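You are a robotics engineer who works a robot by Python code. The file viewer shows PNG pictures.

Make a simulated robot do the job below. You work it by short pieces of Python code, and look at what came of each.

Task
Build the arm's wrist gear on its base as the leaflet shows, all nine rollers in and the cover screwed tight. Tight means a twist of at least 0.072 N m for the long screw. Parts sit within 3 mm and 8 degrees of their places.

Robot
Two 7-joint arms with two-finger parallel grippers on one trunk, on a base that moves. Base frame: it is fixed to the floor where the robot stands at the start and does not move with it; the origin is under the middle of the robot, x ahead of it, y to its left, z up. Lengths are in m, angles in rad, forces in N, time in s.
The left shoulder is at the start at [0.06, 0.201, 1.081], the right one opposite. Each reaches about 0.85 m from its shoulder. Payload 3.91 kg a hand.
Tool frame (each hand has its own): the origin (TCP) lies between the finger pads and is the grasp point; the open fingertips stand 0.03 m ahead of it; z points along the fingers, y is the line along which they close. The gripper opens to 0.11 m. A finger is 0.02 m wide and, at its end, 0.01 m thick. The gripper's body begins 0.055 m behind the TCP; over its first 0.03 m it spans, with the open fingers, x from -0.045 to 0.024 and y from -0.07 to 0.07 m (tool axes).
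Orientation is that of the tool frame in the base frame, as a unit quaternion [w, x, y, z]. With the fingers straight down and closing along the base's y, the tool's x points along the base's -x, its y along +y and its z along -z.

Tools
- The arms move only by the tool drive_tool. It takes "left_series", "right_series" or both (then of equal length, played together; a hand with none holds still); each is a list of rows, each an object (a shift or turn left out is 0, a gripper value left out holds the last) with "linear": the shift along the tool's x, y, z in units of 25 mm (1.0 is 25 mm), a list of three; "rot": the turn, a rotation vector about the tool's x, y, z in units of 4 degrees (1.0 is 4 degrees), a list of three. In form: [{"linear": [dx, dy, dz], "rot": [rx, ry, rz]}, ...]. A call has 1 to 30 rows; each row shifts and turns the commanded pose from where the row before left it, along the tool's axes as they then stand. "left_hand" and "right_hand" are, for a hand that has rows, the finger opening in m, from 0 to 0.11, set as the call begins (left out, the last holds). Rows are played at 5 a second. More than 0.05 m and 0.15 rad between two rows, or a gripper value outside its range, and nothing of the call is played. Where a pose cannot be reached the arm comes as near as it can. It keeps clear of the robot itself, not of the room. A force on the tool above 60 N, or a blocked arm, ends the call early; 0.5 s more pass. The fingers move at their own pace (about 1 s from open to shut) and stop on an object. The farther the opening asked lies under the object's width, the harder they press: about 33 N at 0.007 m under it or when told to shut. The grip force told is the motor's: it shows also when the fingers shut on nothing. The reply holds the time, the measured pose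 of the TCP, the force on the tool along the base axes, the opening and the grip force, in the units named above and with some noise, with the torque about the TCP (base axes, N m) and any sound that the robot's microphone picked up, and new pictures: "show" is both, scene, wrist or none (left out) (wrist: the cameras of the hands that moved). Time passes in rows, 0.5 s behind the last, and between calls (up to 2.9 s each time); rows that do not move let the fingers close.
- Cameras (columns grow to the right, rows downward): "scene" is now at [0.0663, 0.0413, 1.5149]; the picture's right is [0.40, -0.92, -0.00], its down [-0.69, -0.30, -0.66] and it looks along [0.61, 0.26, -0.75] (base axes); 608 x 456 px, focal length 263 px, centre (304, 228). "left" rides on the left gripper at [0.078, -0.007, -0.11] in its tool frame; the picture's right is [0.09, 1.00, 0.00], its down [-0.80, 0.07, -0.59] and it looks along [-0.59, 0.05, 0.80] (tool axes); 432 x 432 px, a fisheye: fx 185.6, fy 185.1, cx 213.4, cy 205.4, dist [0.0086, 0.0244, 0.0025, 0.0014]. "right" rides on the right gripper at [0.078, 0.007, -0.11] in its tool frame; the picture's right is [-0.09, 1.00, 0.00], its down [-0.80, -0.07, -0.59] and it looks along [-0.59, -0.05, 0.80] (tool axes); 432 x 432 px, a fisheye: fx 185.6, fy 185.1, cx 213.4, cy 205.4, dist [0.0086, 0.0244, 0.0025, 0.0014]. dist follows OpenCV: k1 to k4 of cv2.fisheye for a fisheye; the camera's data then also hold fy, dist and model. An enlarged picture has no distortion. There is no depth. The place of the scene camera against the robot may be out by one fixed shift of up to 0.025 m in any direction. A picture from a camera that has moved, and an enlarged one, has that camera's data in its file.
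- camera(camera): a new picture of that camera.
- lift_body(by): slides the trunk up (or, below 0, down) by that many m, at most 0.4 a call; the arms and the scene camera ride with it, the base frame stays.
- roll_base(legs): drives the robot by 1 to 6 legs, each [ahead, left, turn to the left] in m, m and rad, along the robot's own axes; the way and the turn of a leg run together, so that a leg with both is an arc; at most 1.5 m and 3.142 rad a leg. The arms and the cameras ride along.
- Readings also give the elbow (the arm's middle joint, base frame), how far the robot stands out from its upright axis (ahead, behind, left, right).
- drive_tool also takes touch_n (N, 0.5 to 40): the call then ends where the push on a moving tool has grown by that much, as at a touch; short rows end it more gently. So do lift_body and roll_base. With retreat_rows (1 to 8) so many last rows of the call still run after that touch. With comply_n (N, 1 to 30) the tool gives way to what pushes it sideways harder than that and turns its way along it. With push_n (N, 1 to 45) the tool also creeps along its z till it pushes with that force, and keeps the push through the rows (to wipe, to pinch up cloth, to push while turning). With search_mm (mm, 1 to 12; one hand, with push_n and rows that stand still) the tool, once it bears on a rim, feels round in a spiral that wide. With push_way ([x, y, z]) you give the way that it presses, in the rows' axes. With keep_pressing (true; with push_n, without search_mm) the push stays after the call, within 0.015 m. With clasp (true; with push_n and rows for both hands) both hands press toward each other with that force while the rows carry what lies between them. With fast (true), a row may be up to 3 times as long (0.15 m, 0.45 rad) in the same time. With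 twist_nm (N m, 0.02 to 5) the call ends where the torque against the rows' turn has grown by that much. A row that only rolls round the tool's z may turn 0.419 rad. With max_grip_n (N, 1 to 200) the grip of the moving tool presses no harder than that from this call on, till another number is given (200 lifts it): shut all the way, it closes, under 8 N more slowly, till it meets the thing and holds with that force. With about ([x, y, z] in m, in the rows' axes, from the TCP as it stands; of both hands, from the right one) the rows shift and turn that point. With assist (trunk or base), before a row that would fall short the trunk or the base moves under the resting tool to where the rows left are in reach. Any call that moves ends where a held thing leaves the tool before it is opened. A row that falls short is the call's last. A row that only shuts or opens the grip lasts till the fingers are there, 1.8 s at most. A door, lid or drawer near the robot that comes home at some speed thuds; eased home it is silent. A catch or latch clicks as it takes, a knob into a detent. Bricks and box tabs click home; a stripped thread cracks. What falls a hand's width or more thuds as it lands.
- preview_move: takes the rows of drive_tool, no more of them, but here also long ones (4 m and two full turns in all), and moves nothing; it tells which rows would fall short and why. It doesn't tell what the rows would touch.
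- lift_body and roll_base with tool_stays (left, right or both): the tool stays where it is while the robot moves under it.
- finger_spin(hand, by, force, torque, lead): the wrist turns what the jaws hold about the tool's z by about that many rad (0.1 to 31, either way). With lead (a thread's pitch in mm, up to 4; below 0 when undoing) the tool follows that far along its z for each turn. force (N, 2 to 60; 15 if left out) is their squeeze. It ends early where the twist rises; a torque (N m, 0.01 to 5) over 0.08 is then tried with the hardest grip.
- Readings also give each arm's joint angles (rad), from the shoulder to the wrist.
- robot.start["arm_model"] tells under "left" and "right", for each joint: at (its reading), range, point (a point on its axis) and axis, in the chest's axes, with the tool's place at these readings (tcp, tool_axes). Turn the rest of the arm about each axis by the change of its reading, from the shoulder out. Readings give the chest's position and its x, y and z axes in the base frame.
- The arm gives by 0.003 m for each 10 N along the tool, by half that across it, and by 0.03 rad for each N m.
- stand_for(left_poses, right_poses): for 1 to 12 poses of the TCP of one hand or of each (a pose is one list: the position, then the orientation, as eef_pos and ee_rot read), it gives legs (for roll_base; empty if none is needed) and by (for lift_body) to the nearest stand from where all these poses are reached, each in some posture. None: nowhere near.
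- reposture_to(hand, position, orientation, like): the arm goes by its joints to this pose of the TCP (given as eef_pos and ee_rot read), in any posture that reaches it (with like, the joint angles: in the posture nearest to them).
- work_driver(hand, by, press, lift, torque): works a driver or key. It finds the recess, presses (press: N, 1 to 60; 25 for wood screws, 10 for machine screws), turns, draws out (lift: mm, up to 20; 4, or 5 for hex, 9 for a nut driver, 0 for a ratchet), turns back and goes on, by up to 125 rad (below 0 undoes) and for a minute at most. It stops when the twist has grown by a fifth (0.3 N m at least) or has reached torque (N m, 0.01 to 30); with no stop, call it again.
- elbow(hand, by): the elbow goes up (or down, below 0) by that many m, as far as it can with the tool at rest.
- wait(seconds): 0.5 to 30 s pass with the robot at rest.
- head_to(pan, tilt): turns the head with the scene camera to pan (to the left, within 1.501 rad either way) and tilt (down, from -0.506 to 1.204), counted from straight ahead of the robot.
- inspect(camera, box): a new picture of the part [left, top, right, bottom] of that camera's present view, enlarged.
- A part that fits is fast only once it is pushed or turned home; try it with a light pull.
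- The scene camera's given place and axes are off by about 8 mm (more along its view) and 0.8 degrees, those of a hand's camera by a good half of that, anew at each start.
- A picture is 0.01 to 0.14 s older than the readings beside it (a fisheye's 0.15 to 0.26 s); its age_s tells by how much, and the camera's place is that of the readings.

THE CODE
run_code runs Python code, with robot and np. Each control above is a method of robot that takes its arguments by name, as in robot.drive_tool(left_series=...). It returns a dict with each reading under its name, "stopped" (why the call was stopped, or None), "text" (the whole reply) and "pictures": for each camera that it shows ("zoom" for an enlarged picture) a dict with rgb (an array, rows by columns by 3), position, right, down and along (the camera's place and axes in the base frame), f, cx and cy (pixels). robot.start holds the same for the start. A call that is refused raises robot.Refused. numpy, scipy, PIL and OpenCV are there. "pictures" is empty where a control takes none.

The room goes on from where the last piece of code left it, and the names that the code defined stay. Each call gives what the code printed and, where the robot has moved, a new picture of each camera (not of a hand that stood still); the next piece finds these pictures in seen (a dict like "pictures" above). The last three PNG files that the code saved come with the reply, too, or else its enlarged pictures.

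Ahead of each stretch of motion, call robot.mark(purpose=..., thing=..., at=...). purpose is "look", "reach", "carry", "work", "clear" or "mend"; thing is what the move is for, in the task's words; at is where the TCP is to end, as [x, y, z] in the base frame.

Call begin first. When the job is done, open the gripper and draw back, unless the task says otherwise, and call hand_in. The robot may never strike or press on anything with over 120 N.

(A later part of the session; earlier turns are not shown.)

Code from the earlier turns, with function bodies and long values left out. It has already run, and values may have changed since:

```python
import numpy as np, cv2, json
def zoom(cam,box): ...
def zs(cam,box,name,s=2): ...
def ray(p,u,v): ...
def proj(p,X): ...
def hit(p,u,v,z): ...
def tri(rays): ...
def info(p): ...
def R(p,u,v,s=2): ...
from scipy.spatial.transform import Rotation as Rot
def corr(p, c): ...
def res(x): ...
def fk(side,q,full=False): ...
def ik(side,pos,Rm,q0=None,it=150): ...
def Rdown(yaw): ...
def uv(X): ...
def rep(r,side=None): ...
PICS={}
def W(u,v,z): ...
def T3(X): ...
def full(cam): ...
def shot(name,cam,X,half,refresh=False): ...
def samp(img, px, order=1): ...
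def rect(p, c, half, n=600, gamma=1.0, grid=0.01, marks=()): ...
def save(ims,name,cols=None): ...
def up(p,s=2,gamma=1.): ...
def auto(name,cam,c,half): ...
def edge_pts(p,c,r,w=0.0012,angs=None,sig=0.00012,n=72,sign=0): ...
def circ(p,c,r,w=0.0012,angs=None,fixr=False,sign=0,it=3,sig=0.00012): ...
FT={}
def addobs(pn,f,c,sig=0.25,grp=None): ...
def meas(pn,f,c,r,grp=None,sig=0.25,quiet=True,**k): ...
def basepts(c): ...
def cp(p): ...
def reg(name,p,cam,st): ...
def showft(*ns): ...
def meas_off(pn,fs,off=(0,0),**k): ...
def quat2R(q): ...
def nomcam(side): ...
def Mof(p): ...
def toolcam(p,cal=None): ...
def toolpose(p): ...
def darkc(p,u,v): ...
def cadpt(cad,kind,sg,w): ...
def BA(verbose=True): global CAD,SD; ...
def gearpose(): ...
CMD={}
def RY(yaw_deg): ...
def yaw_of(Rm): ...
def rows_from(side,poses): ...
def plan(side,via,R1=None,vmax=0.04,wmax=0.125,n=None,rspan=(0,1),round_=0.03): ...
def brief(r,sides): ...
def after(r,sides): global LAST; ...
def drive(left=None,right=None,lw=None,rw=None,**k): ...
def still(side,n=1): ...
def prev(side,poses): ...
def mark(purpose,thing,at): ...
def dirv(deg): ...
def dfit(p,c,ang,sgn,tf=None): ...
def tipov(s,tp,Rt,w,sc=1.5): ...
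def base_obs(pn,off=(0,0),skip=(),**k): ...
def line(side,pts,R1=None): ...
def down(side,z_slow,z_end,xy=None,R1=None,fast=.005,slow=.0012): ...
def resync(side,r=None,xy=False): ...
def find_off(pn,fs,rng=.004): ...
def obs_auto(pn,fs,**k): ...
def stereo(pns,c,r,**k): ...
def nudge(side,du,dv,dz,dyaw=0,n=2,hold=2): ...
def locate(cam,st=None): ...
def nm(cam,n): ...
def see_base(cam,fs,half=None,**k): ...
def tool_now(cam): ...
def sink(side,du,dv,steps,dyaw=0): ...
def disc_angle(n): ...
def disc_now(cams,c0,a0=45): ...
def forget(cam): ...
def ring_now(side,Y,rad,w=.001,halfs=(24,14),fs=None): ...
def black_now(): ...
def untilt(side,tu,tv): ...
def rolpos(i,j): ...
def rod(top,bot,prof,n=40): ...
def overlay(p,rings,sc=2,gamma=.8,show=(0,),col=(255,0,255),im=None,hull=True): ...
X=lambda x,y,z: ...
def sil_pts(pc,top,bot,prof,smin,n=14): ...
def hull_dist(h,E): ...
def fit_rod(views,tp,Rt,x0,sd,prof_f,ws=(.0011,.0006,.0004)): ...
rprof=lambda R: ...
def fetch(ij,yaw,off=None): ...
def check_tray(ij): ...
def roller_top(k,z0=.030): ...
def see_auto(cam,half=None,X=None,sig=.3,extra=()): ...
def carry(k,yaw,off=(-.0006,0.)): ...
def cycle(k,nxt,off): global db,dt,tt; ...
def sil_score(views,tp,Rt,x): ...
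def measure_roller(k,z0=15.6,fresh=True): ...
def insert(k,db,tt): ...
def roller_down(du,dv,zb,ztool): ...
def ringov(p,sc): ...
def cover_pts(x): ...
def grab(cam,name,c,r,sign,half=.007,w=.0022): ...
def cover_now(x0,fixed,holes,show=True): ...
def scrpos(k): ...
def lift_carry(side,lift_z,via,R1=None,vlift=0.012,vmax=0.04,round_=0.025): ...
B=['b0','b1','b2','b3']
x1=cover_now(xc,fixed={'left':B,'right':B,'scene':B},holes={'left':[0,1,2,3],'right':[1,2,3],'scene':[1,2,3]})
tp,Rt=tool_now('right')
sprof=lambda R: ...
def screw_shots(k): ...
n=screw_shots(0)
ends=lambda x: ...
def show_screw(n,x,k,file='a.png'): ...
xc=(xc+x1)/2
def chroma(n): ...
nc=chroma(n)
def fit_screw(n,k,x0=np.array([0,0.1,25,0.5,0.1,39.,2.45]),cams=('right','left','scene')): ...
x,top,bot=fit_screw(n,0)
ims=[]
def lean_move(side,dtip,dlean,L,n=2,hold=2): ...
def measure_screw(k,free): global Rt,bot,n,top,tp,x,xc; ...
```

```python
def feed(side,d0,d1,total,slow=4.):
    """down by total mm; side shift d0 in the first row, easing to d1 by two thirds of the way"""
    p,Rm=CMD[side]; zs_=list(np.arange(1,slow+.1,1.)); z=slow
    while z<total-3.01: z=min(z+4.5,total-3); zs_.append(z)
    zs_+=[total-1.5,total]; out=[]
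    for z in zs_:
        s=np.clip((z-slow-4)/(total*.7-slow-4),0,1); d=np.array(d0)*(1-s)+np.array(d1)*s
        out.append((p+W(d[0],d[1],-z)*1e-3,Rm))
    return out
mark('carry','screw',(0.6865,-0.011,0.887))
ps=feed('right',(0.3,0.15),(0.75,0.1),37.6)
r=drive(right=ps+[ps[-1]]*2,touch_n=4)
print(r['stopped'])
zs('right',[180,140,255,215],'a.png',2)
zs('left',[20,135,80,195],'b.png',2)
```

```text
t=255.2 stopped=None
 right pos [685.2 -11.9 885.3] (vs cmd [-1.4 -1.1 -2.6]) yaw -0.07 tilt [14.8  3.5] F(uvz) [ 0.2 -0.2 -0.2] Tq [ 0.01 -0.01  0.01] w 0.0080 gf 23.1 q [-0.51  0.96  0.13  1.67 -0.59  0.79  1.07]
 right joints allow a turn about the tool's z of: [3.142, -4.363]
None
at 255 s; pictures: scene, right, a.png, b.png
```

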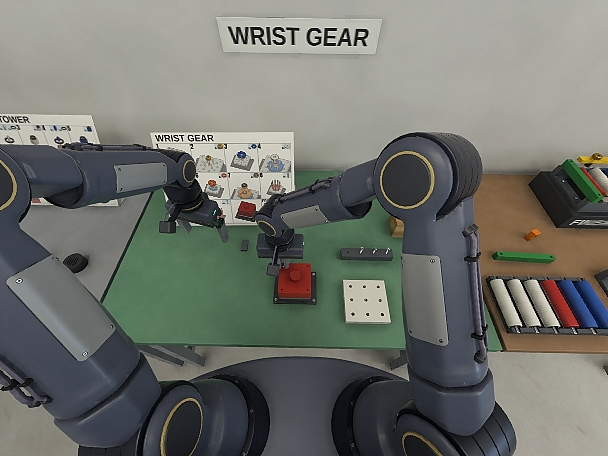

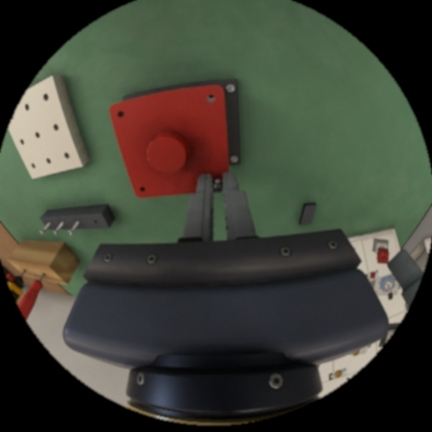

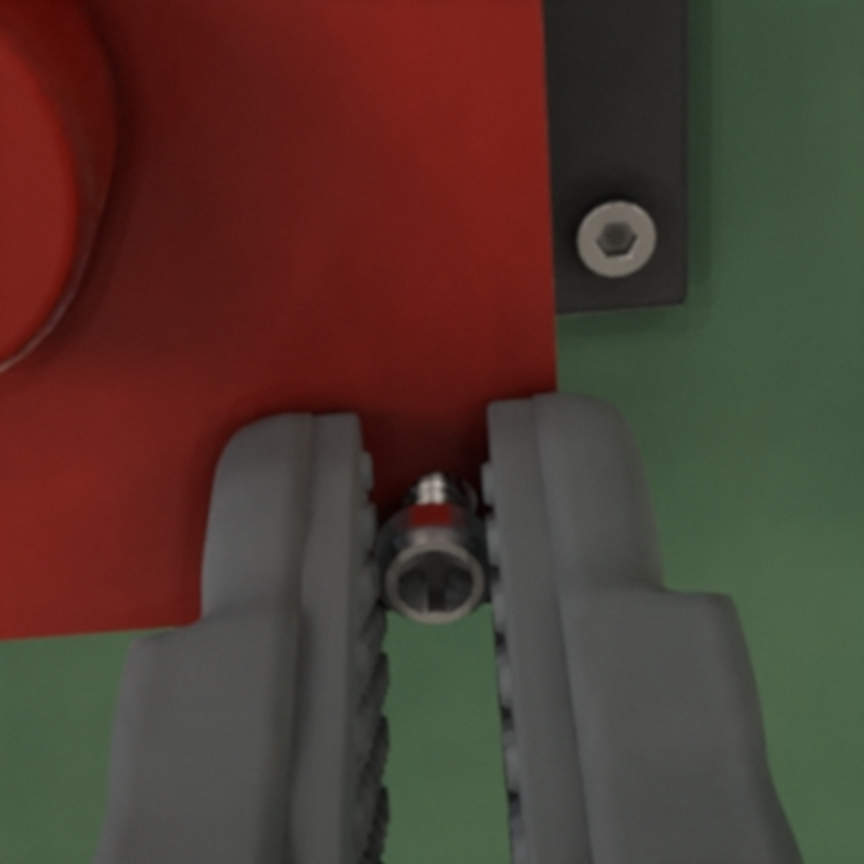

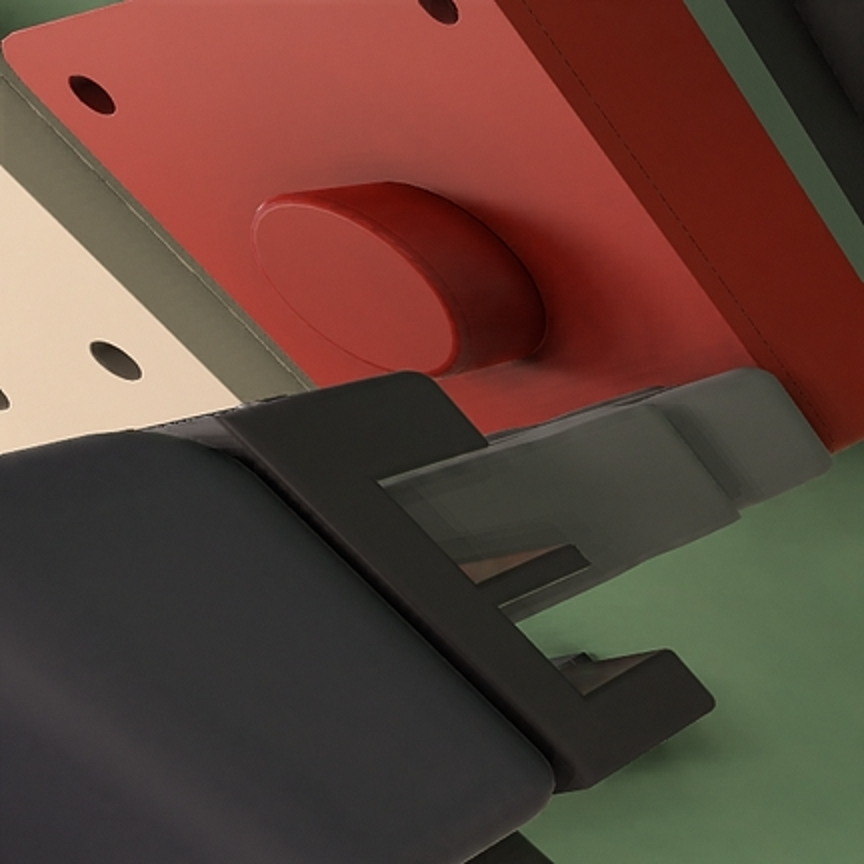

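```python
x1=cover_now(xc,fixed={'left':['b0','b3'],'right':['b0','b3'],'scene':B},holes={'left':[2,3],'right':[1,2,3],'scene':[1,2,3]})
tp,Rt=tool_now('right'); print('tool',(T3(tp)*1e3).round(2),'cmd',(T3(CMD['right'][0])*1e3).round(2),(T3(Rt[:,2])*1e3).round(1))
print('head',(T3(tp+Rt@np.array([-.0003,0,.022]))*1e3).round(2))
x2=x1.copy(); x2[3:5]=0
print('thread - cover hole',((np.array([FT['c%d'%k] for k in range(4)])-cover_pts(x2))*1e3).round(2))
```

```text
[('l', 'b0'), ('l', 'b3'), ('r', 'b0'), ('r', 'b3'), ('s', 'b1'), ('s', 'b2'), ('s', 'b3'), ('l', 2), ('l', 3), ('r', 1), ('r', 2), ('s', 1), ('s', 2), ('s', 3)]
cover - base: u,v,z (mm), tilt_u, tilt_v, turn (mrad) [-0.4   0.08 36.74  3.05 -0.74  3.52] +- [0.04 0.06 0.08 1.85 1.91 0.7 ] rms 0.37
tool [685.93 -12.5  885.55] cmd [686.64 -10.83 887.89] [  16.     1.4 -999.9]
head [686.58 -12.47 863.56]
thread - cover hole [[  0.47  -0.23 -36.74]
 [  0.23  -0.14 -36.74]
 [  0.31   0.09 -36.74]
 [  0.56   0.01 -36.74]]
at 255 s; pictures: 820_zoom.png, 821_zoom.png, 822_zoom.png
```

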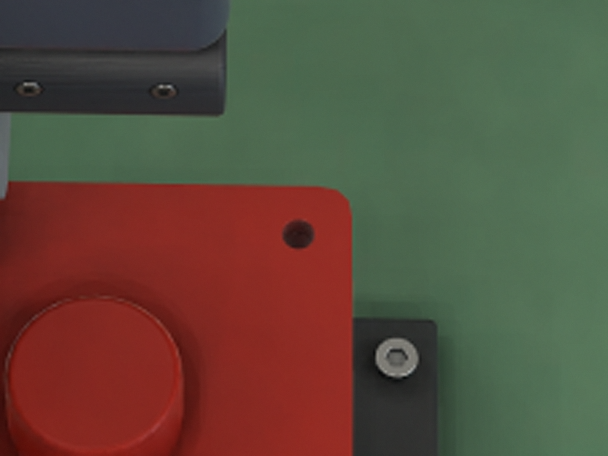

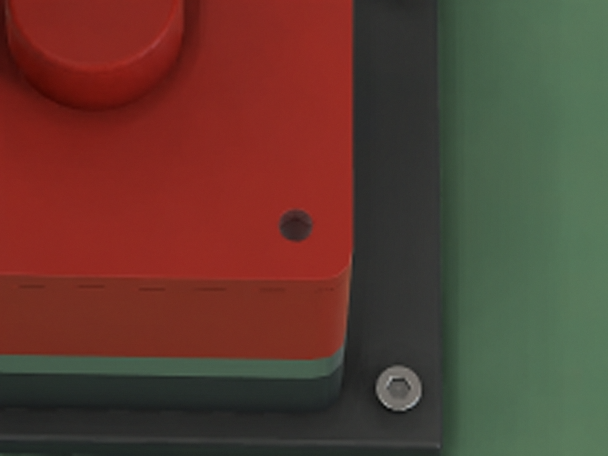

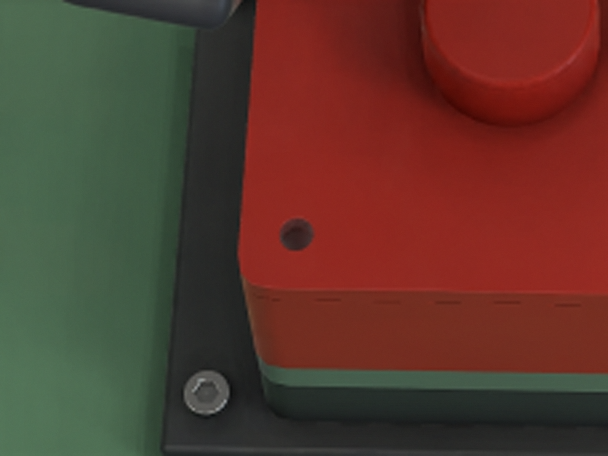

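```python
r=drive(right=nudge('right',.0004,.0001,-.0016,n=2,hold=1),touch_n=3)
if r['stopped']: resync('right')
def to_screw(k,z=0.8562,du=0.0006,dv=0.0012,hover=None):
    """let go, rise and flow on to screw k in the bar"""
    s=scrpos(k); p0=T3(CMD['right'][0]); tgt=(s[0]+du,s[1]+dv,z if hover is None else hover)
    mark('clear','screw',(p0[0],p0[1],0.915))
    r=drive(right=still('right',1),rw=0.016)
    mark('reach','screw',(tgt[0],tgt[1],z))
    ps=lift_carry('right',p0[2]+.010,[(p0[0],p0[1],0.925),(tgt[0],tgt[1],0.925),tgt],R1=RY(0),round_=0.03)
    return drive(right=ps+[ps[-1]]*2)
r=to_screw(1,hover=0.869)
zs('right',[170,140,260,215],'a.png',2)
zs('left',[20,135,80,195],'b.png',2)
```

```text
t=256.3 stopped=None
 right pos [686.3 -10.3 883.7] (vs cmd [-0.7  0.4 -2.6]) yaw 0.05 tilt [14.8  3.5] F(uvz) [-1.   1.2  0. ] Tq [-0.    0.02  0.03] w 0.0080 gf 23.3 q [-0.51  0.97  0.13  1.67 -0.59  0.78  1.07]
 right joints allow a turn about the tool's z of: [3.142, -4.363]
t=256.8 stopped=None
 right pos [686.1 -10.8 884. ] (vs cmd [-0.9 -0.1 -2.3]) yaw 0.04 tilt [22.4  0.2] F(uvz) [ 0.1  0.9 -0.1] Tq [ 0.01  0.02 -0.01] w 0.0160 gf 0.1 q [-0.52  0.97  0.12  1.68 -0.59  0.78  1.08]
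 right joints allow a turn about the tool's z of: [3.142, -4.363]
t=259.9 stopped=None
 right pos [ 760.  -245.9  867. ] (vs cmd [-2.6 -0.7 -2. ]) yaw 0.05 tilt [2.7 3.6] F(uvz) [ 0.4  0.4 -0.2] Tq [-0.02  0.04 -0.01] w 0.0160 gf 0.1 q [ 0.02  0.81  0.08  1.7  -0.61  0.74  0.52]
 right joints allow a turn about the tool's z of: [3.665, -3.84]
at 260 s; pictures: scene, right, a.png, b.png
```

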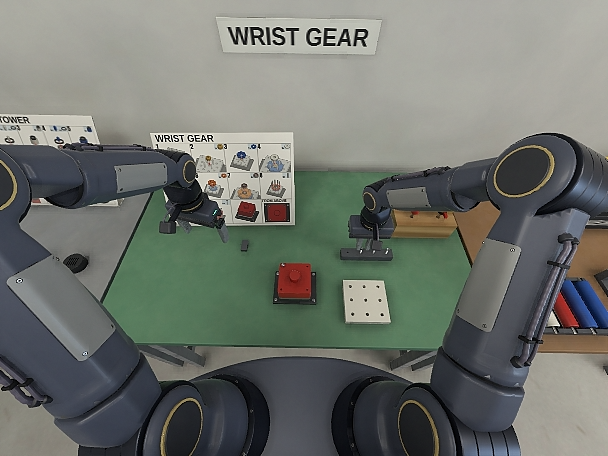

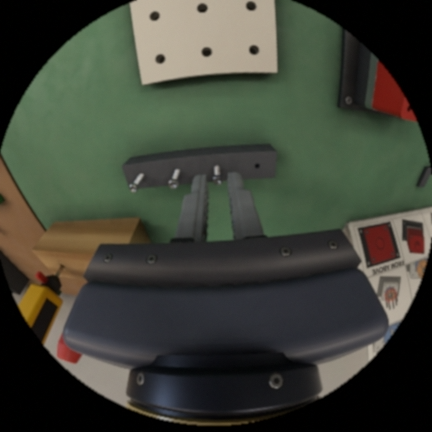

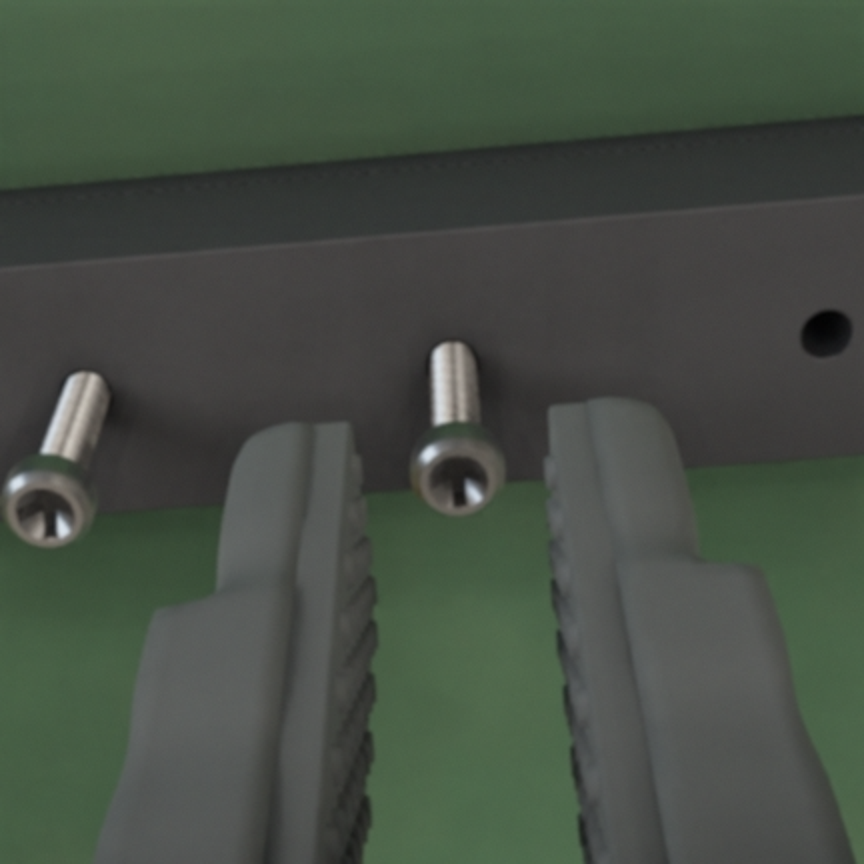

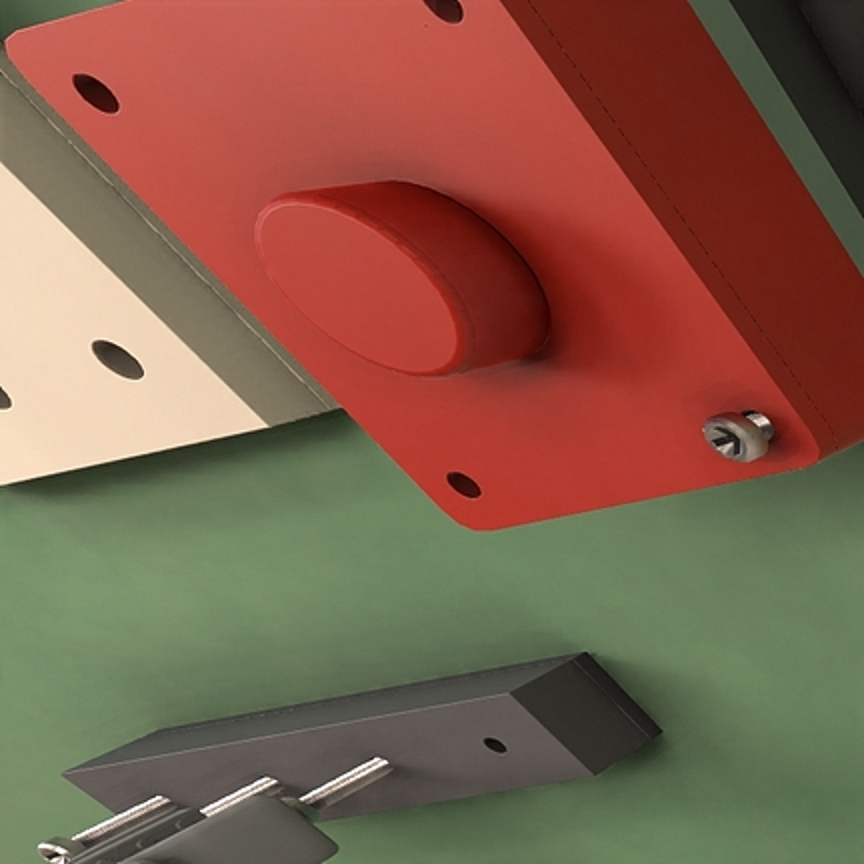

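```python
x1=cover_now(xc,fixed={'left':['b0','b3'],'scene':B},holes={'left':[1,2,3],'scene':[1,2,3]})
xc=x1.copy(); xc[3:5]=0; xc[2]=36.8
print('thread - cover hole',((np.array([FT['c%d'%k] for k in range(4)])-cover_pts(xc))*1e3).round(2))
HP=[(0,.0033),(.0004,.0039),(.0012,.00425),(.0036,.00425)]
def head_view(k,hz,file='a.png',cams=('left','scene'),off=(0,0),ret=False):
    h=cover_pts(xc)[k]; c=h+[off[0],off[1],hz]; ims=[]
    for cam in cams:
        pn=nm(cam,'head%d'%k); p=shot(pn,cam,W(*(h+[0,0,.004])),{'left':7,'scene':5,'right':9}[cam]); sc=640/p['rgb'].shape[1]
        im=overlay(p,rod(W(*c),W(*c)-[0,0,.004],HP),sc,show=(0,)); im=overlay(p,rod(W(*h),W(*h)-[0,0,.001],[(0,.00272)]),sc,im=im,hull=False,col=(0,255,255)); ims.append(im)
    if ret: return ims
    save(ims,file)
head_view(0,.008)
def bar_view(k,file='b.png'):
    tp,Rt=tool_now('right'); s=W(*scrpos(k)); p=shot(nm('right','bar'),'right',s-[0,0,.006],14)
    loc=Rt.T@(s-tp); top=tp+Rt@np.array([0,0,loc[2]])
    im=overlay(p,rod(s,s-[0,0,.004],HP),2); im=overlay(p,rod(top,top-[0,0,.004],HP),2,im=im,col=(0,255,255),hull=False); save(im,file); print('expected in tool frame',(loc*1e3).round(2))
    try:
        c,rr,e=circ(p,scrpos(k),.0028,w=.0009); print('recess in tool frame',(Rt.T@(W(*c)-tp)*1e3).round(2),round(rr*2e3,2),round(e,3))
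    except Exception as ex: print(ex)
bar_view(1)
```

```text
[('l', 'b0'), ('l', 'b3'), ('s', 'b0'), ('s', 'b1'), ('s', 'b2'), ('s', 'b3'), ('l', 1), ('l', 2), ('l', 3), ('s', 1), ('s', 2), ('s', 3)]
cover - base: u,v,z (mm), tilt_u, tilt_v, turn (mrad) [-0.4  -0.04 36.74 -2.72 -1.05  0.96] +- [0.05 0.06 0.08 2.15 1.29 0.79] rms 1.2
thread - cover hole [[  0.38  -0.02 -36.8 ]
 [  0.31   0.07 -36.8 ]
 [  0.4    0.12 -36.8 ]
 [  0.47   0.05 -36.8 ]]
expected in tool frame [-0.77  0.06 33.17]
recess in tool frame [-1.11  0.11 33.18] 5.66 0.049
at 260 s; pictures: a.png, b.png
```

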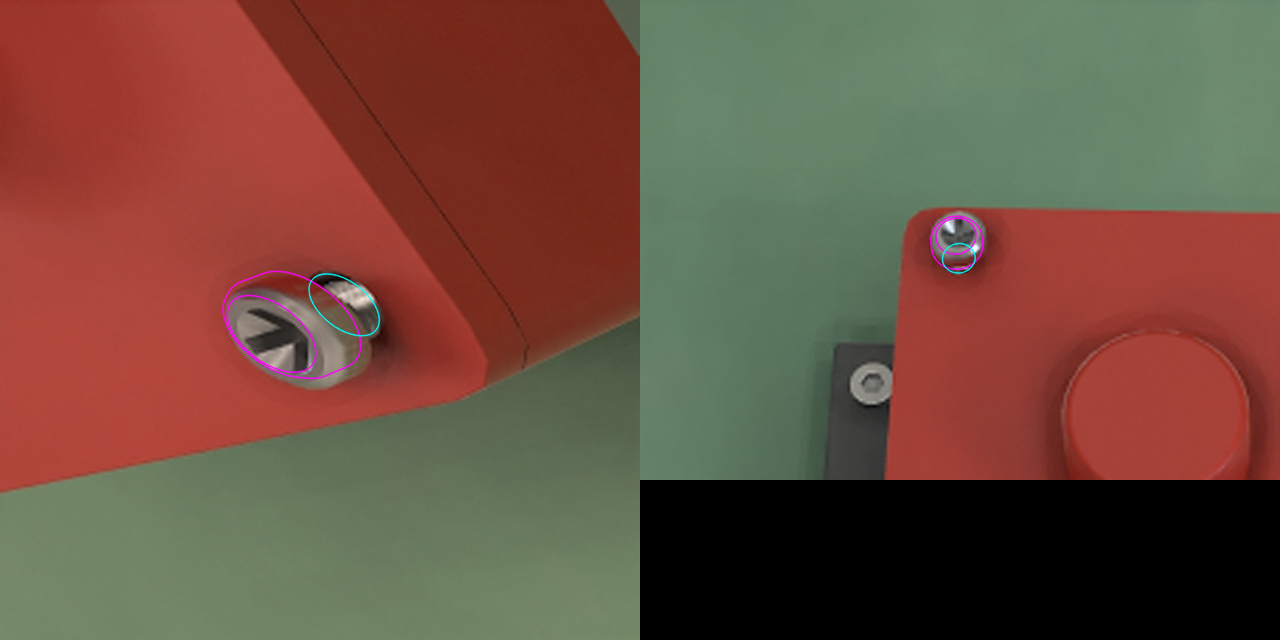

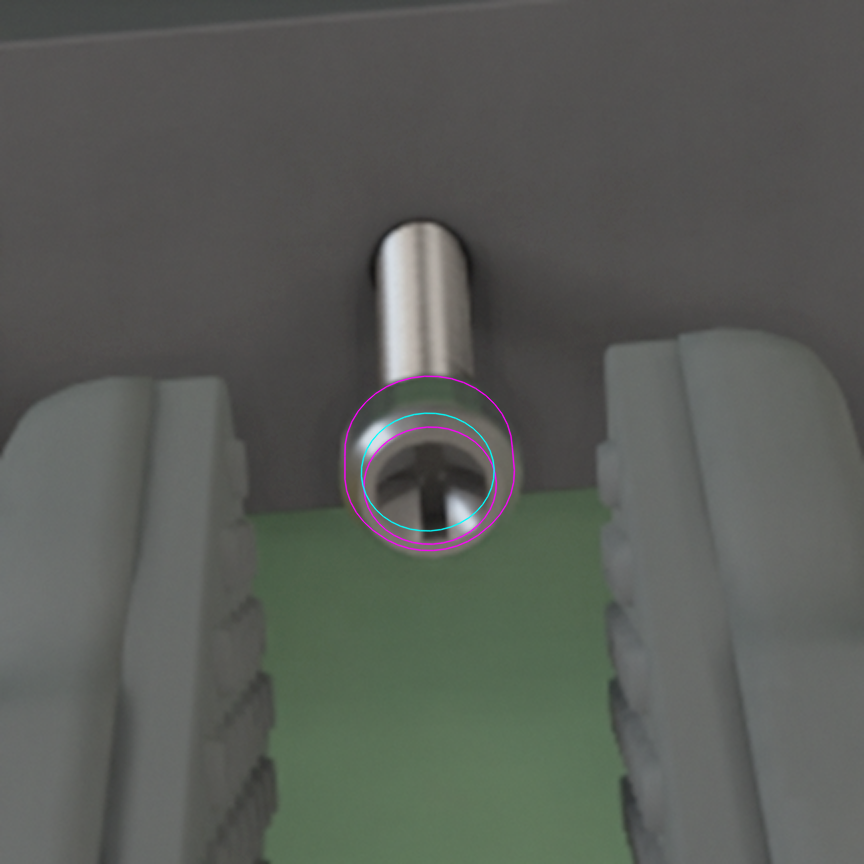

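```python
def pick_screw(du,dv,dz):
    p0=T3(CMD['right'][0]); ps=plan('right',[(p0[0]+du*1e-3,p0[1]+dv*1e-3,p0[2]+dz*1e-3)],vmax=0.008)
    drive(right=ps); r=drive(right=still('right',2),rw=0.0,max_grip_n=15); return r
def carry_screw(k,off=(0.0010,0.0008),zc=0.945,hover=0.9267,lean=(8,-3),mid=()):
    h=cover_pts(xc)[k]; p0=T3(CMD['right'][0]); tgt=(h[0]+off[0]-lean[0]*.0636e-3,h[1]+off[1]-lean[1]*.0636e-3,hover)
    mark('carry','screw',(tgt[0],tgt[1],0.886))
    z=W(lean[0]*1e-3,lean[1]*1e-3,-1); z/=np.linalg.norm(z); R1=Rot.from_rotvec(np.cross([0,0,-1.],z)).as_matrix()@RY(0)
    ps=lift_carry('right',p0[2]+.023,[(p0[0],p0[1],zc),*mid,(tgt[0],tgt[1],zc),tgt],R1=R1); ps+=[ps[-1]]*2
    prev('right',ps); return drive(right=ps)
r=pick_screw(0.5,0.05,-13.6)
if .007<r['right_grip_width']<.009:
    r=carry_screw(2,off=(0.0014,0.0008))
    measure_screw(2,[1,3])
```

```text
t=260.9 stopped=None
 right pos [ 761.  -247.1  852. ] (vs cmd [-2.1 -2.  -3.4]) yaw 0.05 tilt [4.6 3.3] F(uvz) [-0.9 -0.1  0.3] Tq [0.01 0.01 0.03] w 0.0160 gf 0.0 q [ 0.02  0.84  0.06  1.69 -0.62  0.71  0.52]
 right joints allow a turn about the tool's z of: [3.665, -3.84]
t=262.1 stopped=None
 right pos [ 761.6 -246.8  851.7] (vs cmd [-1.5 -1.6 -3.7]) yaw 0.04 tilt [0.7 3.9] F(uvz) [ 0.4  0.4 -0.7] Tq [-0.03  0.01 -0.03] w 0.0084 gf 19.7 q [ 0.02  0.84  0.06  1.69 -0.62  0.72  0.52]
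 right joints allow a turn about the tool's z of: [3.665, -3.84]
15 every row is in reach
t=265.4 stopped=None
 right pos [617.8 -81.6 923.7] (vs cmd [-0.4 -1.7 -3. ]) yaw 0.05 tilt [12.8  3.9] F(uvz) [-0.1 -0.8  0.6] Tq [ 0.03 -0.01  0.04] w 0.0084 gf 20.2 q [-0.47  0.69  0.15  2.02 -0.61  0.72  1.12]
 right joints allow a turn about the tool's z of: [3.316, -4.538]
[('l', 'b0'), ('l', 'b3'), ('r', 'b2'), ('r', 'b3'), ('s', 'b0'), ('s', 'b2'), ('s', 'b3'), ('l', 1), ('l', 3), ('r', 1), ('r', 3), ('s', 3)]
cover - base: u,v,z (mm), tilt_u, tilt_v, turn (mrad) [-0.44  0.   36.76  0.14  0.13  0.57] +- [0.05 0.07 0.08 7.12 7.14 0.76] rms 0.7
tool [618.72 -82.21 923.95] cmd [618.18 -79.98 926.7 ] [  14.1    2.4 -999.9]
x [ 0.26  0.07 25.    0.72  0.13 37.52  2.56] tip-hole [ 1.65 -1.01  4.42] top-hole [ 1.58 -1.16 41.94] lean mrad [1.9 4. ] thread-hole [  0.46   0.06 -36.8 ]
at 265 s; pictures: scene, right, a.png
```

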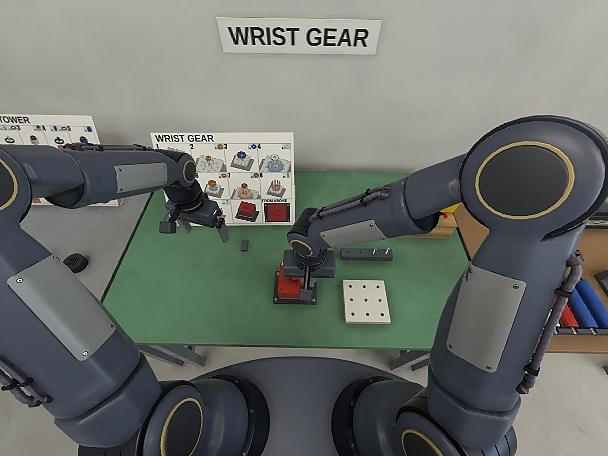

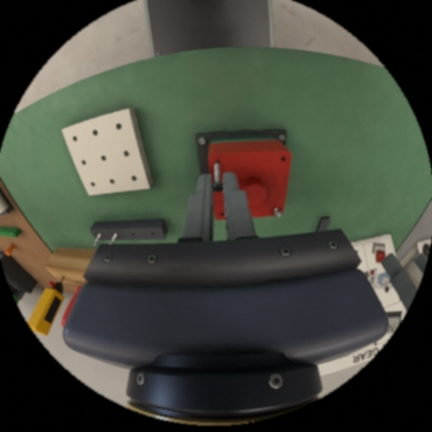

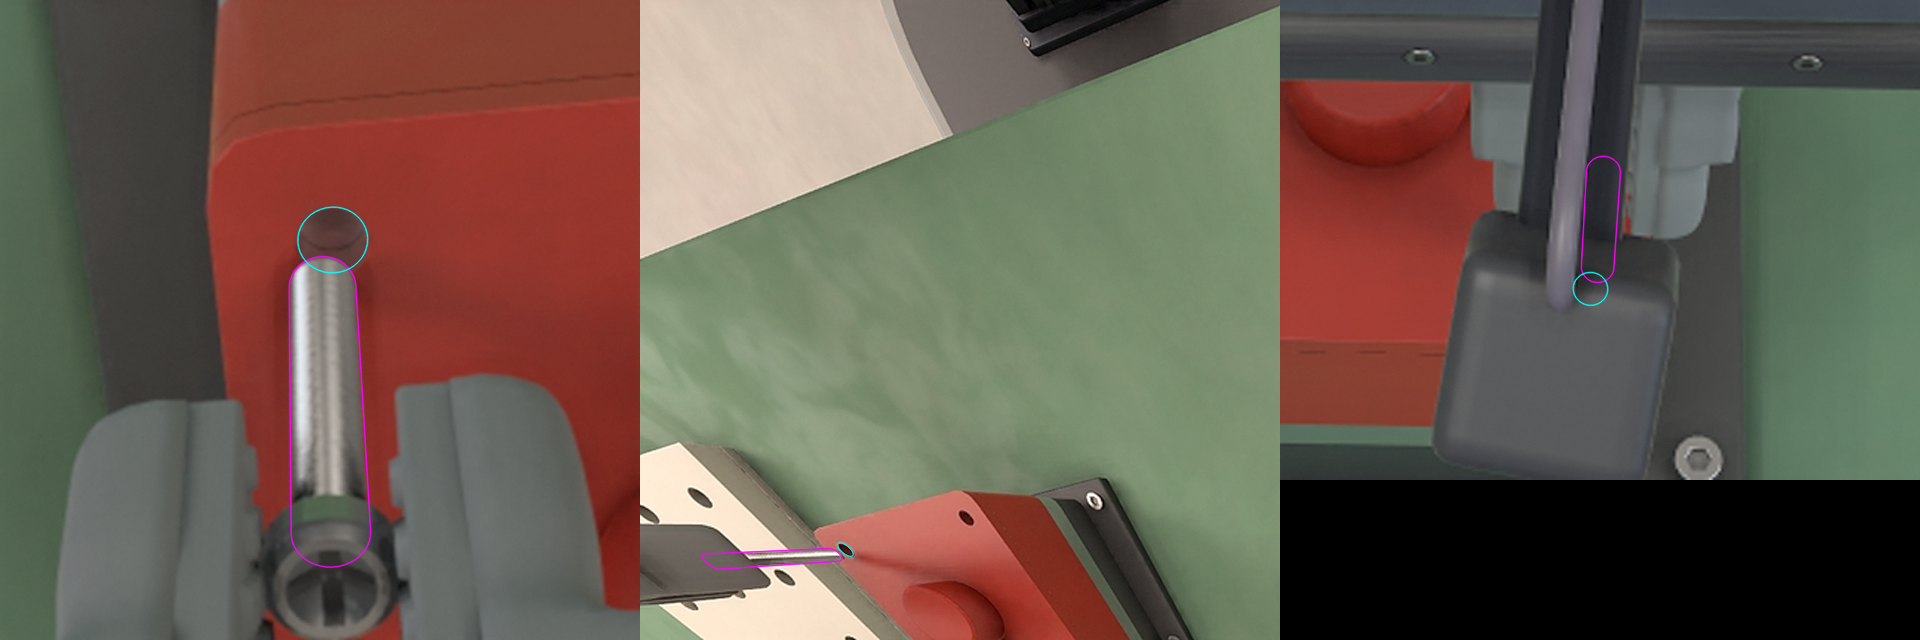

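```python
def screw_shots(k,cams=('right','left','scene')):
    h=cover_pts(xc)[k]; n={}
    for cam in cams:
        half={'right':22,'left':14,'scene':12}[cam]; X=W(h[0],h[1],h[2]+{'right':.018,'left':.010,'scene':.018}[cam])
        n[cam]=nm(cam,'scr'); p=shot(n[cam],cam,X,half)
        while cam=='left' and p['f']<2000 and half>5:
            half-=2; p=shot(n[cam],cam,X,half)
        if cam=='left': print('left half',half,p['f'])
    return n
n=screw_shots(2,('right','left'))
x,top,bot=fit_screw(n,2,np.array([0.2,0.1,25,0.6,0.1,37.6,2.5]),cams=('right','left'))
```

```text
left half 4 1611.5
x [ 0.51  0.04 25.    0.53  0.11 37.82  2.53] tip-hole [ 1.84 -1.03  4.12] top-hole [ 1.32 -1.19 41.93] lean mrad [13.7  4.1] thread-hole [  0.46   0.06 -36.8 ]
at 265 s; pictures: a.png
```

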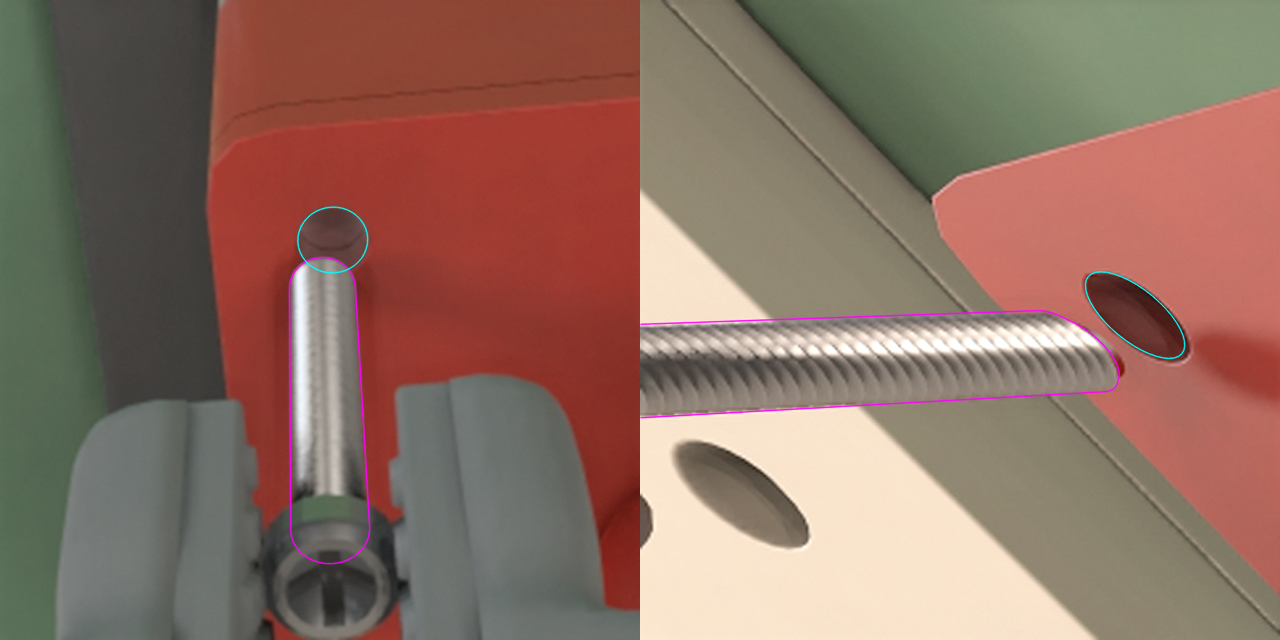

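```python
r=drive(right=lean_move('right',(-1.55,1.0,-2.2),(-6,-2),.0628,n=3))
def screw_shots(k,cams=('right','left','scene')):
    h=cover_pts(xc)[k]; n={}
    for cam in cams:
        half={'right':22,'left':8,'scene':12}[cam]; X=W(h[0],h[1],h[2]+{'right':.018,'left':.010,'scene':.018}[cam])
        n[cam]=nm(cam,'scr'); p=shot(n[cam],cam,X,half)
        while cam=='left' and p['f']<1200 and half>5:
            half-=2; p=shot(n[cam],cam,X,half)
    return n
def measure_screw(k,free,cams=('right','left'),x0=None,keep=False):
    global tp,Rt,xc,n,x,top,bot
    x1=cover_now(xc,fixed={'left':['b0','b3'],'right':B,'scene':B},holes={'left':free,'right':[j for j in free if j!=k],'scene':[j for j in free if j!=k]})
    if not keep: xc=x1.copy(); xc[3:5]=0; xc[2]=36.8
    tp,Rt=tool_now('right'); print('tool',(T3(tp)*1e3).round(2),'cmd',(T3(CMD['right'][0])*1e3).round(2),(T3(Rt[:,2])*1e3).round(1))
    n=screw_shots(k,cams); x,top,bot=fit_screw(n,k,np.array([0.,0.1,25,0.4,0.1,38.2,2.5]) if x0 is None else x0,cams=cams)
measure_screw(2,[1,3],x0=x)
```

```text
t=266.5 stopped=None
 right pos [616.5 -79.9 920.3] (vs cmd [-0.5 -1.  -4.2]) yaw 0.04 tilt [2.3 1.6] F(uvz) [0.5 0.6 0.3] Tq [-0.02 -0.02  0.  ] w 0.0084 gf 19.4 q [-0.47  0.7   0.15  2.02 -0.6   0.72  1.11]
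 right joints allow a turn about the tool's z of: [3.316, -4.538]
[('l', 'b0'), ('l', 'b3'), ('r', 'b2'), ('r', 'b3'), ('s', 'b0'), ('s', 'b2'), ('s', 'b3'), ('l', 1), ('l', 3), ('r', 1), ('r', 3), ('s', 3)]
cover - base: u,v,z (mm), tilt_u, tilt_v, turn (mrad) [-0.44  0.01 36.78  0.1   0.09  0.68] +- [0.05 0.07 0.08 7.12 7.14 0.76] rms 0.7
tool [617.09 -81.05 921.36] cmd [617.01 -78.86 924.5 ] [    4.9     2.1 -1000. ]
x [ 0.44 -0.01 25.    0.43  0.17 38.21  2.52] tip-hole [-0.26  0.17  1.14] top-hole [-0.46 -0.09 39.35] lean mrad [5.1 6.8] thread-hole [  0.45   0.06 -36.8 ]
at 267 s; pictures: scene, a.png
```

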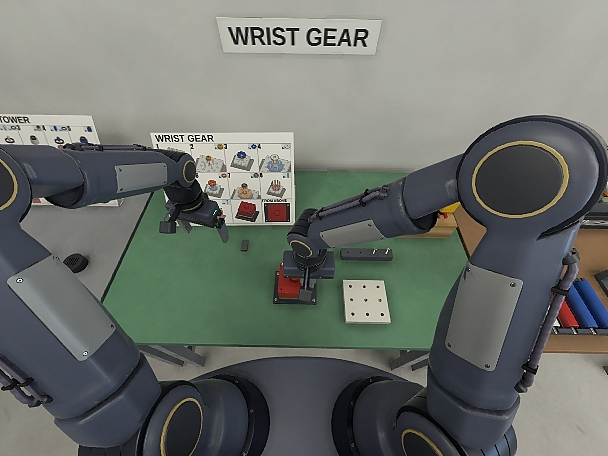

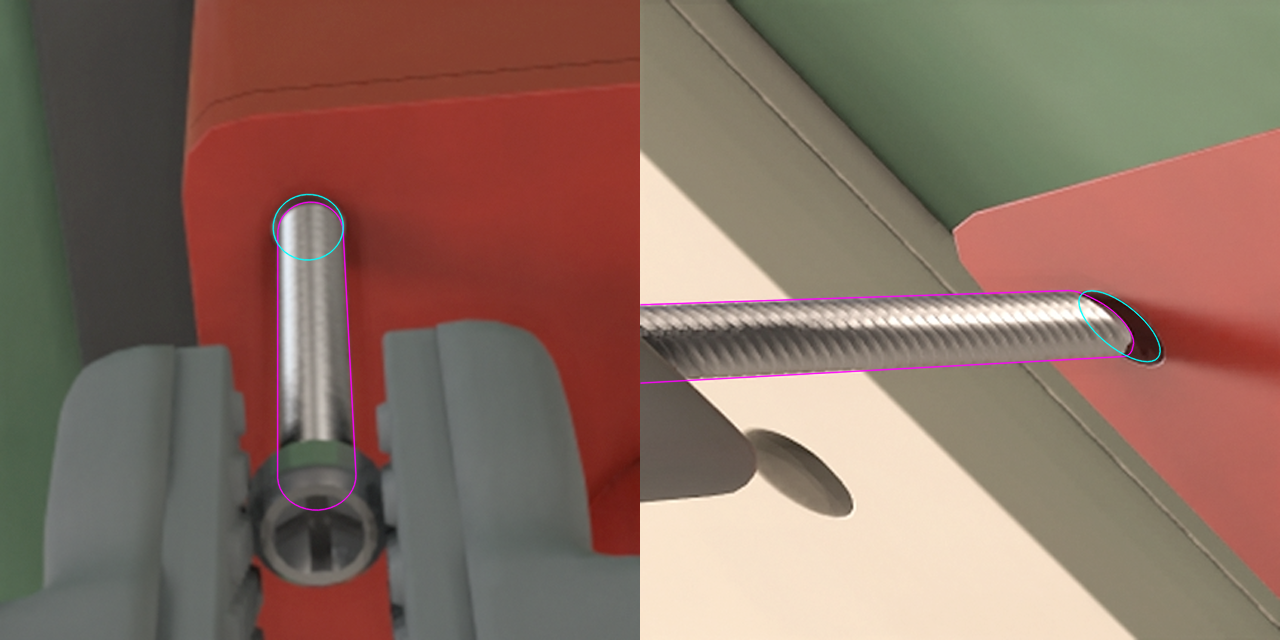

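```python
ps=feed('right',(0.45,-0.12),(1.0,0.0),37.0,slow=3.)
r=drive(right=ps+[ps[-1]],touch_n=4)
if not r['stopped']:
    zs('right',[180,140,255,215],'c.png',1)
    r=to_screw(2,hover=0.869,du=0.0012,dv=0.0013)
    x1=cover_now(xc,fixed={'left':['b0','b3'],'scene':B},holes={'left':[1,3],'scene':[1,3]})
    save(head_view(0,.0077,ret=True)+head_view(2,.0077,ret=True),'a.png',2)
    bar_view(2)
```

```text
t=269.5 stopped=None
 right pos [617.3 -79.8 884.2] (vs cmd [-0.7 -0.9 -3.3]) yaw 0.04 tilt [ 3.9 -0.7] F(uvz) [ 0.3 -1.2 -0.6] Tq [-0.03 -0.02 -0.01] w 0.0084 gf 19.6 q [-0.48  0.79  0.09  2.03 -0.66  0.62  1.16]
 right joints allow a turn about the tool's z of: [3.316, -4.538]
t=270.2 stopped=None
 right pos [617.1 -79.5 884.1] (vs cmd [-0.9 -0.6 -3.4]) yaw 0.04 tilt [ 2.  -0.3] F(uvz) [-0.4 -0.4  0.1] Tq [ 0.    0.   -0.01] w 0.0162 gf 0.0 q [-0.48  0.79  0.09  2.03 -0.66  0.62  1.16]
 right joints allow a turn about the tool's z of: [3.316, -4.538]
t=274.0 stopped=None
 right pos [ 762.5 -286.6  866.1] (vs cmd [-0.7 -1.5 -2.9]) yaw 0.04 tilt [ 2.  -0.3] F(uvz) [0.3 0.1 0.5] Tq [-0.03 -0.03 -0.02] w 0.0162 gf 0.0 q [ 0.1   0.78  0.08  1.69 -0.62  0.75  0.43]
 right joints allow a turn about the tool's z of: [3.84, -3.84]
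[('l', 'b0'), ('l', 'b3'), ('s', 'b0'), ('s', 'b1'), ('s', 'b2'), ('s', 'b3'), ('l', 1), ('l', 3), ('s', 1), ('s', 3)]
cover - base: u,v,z (mm), tilt_u, tilt_v, turn (mrad) [-0.5   0.05 36.7   0.04  0.03  0.87] +- [0.05 0.07 0.08 7.13 7.15 0.76] rms 0.67
expected in tool frame [ 1.61 -1.05 31.31]
recess in tool frame [ 1.26 -0.87 31.31] 6.22 0.325
at 274 s; pictures: scene, right, c.png, a.png, b.png
```

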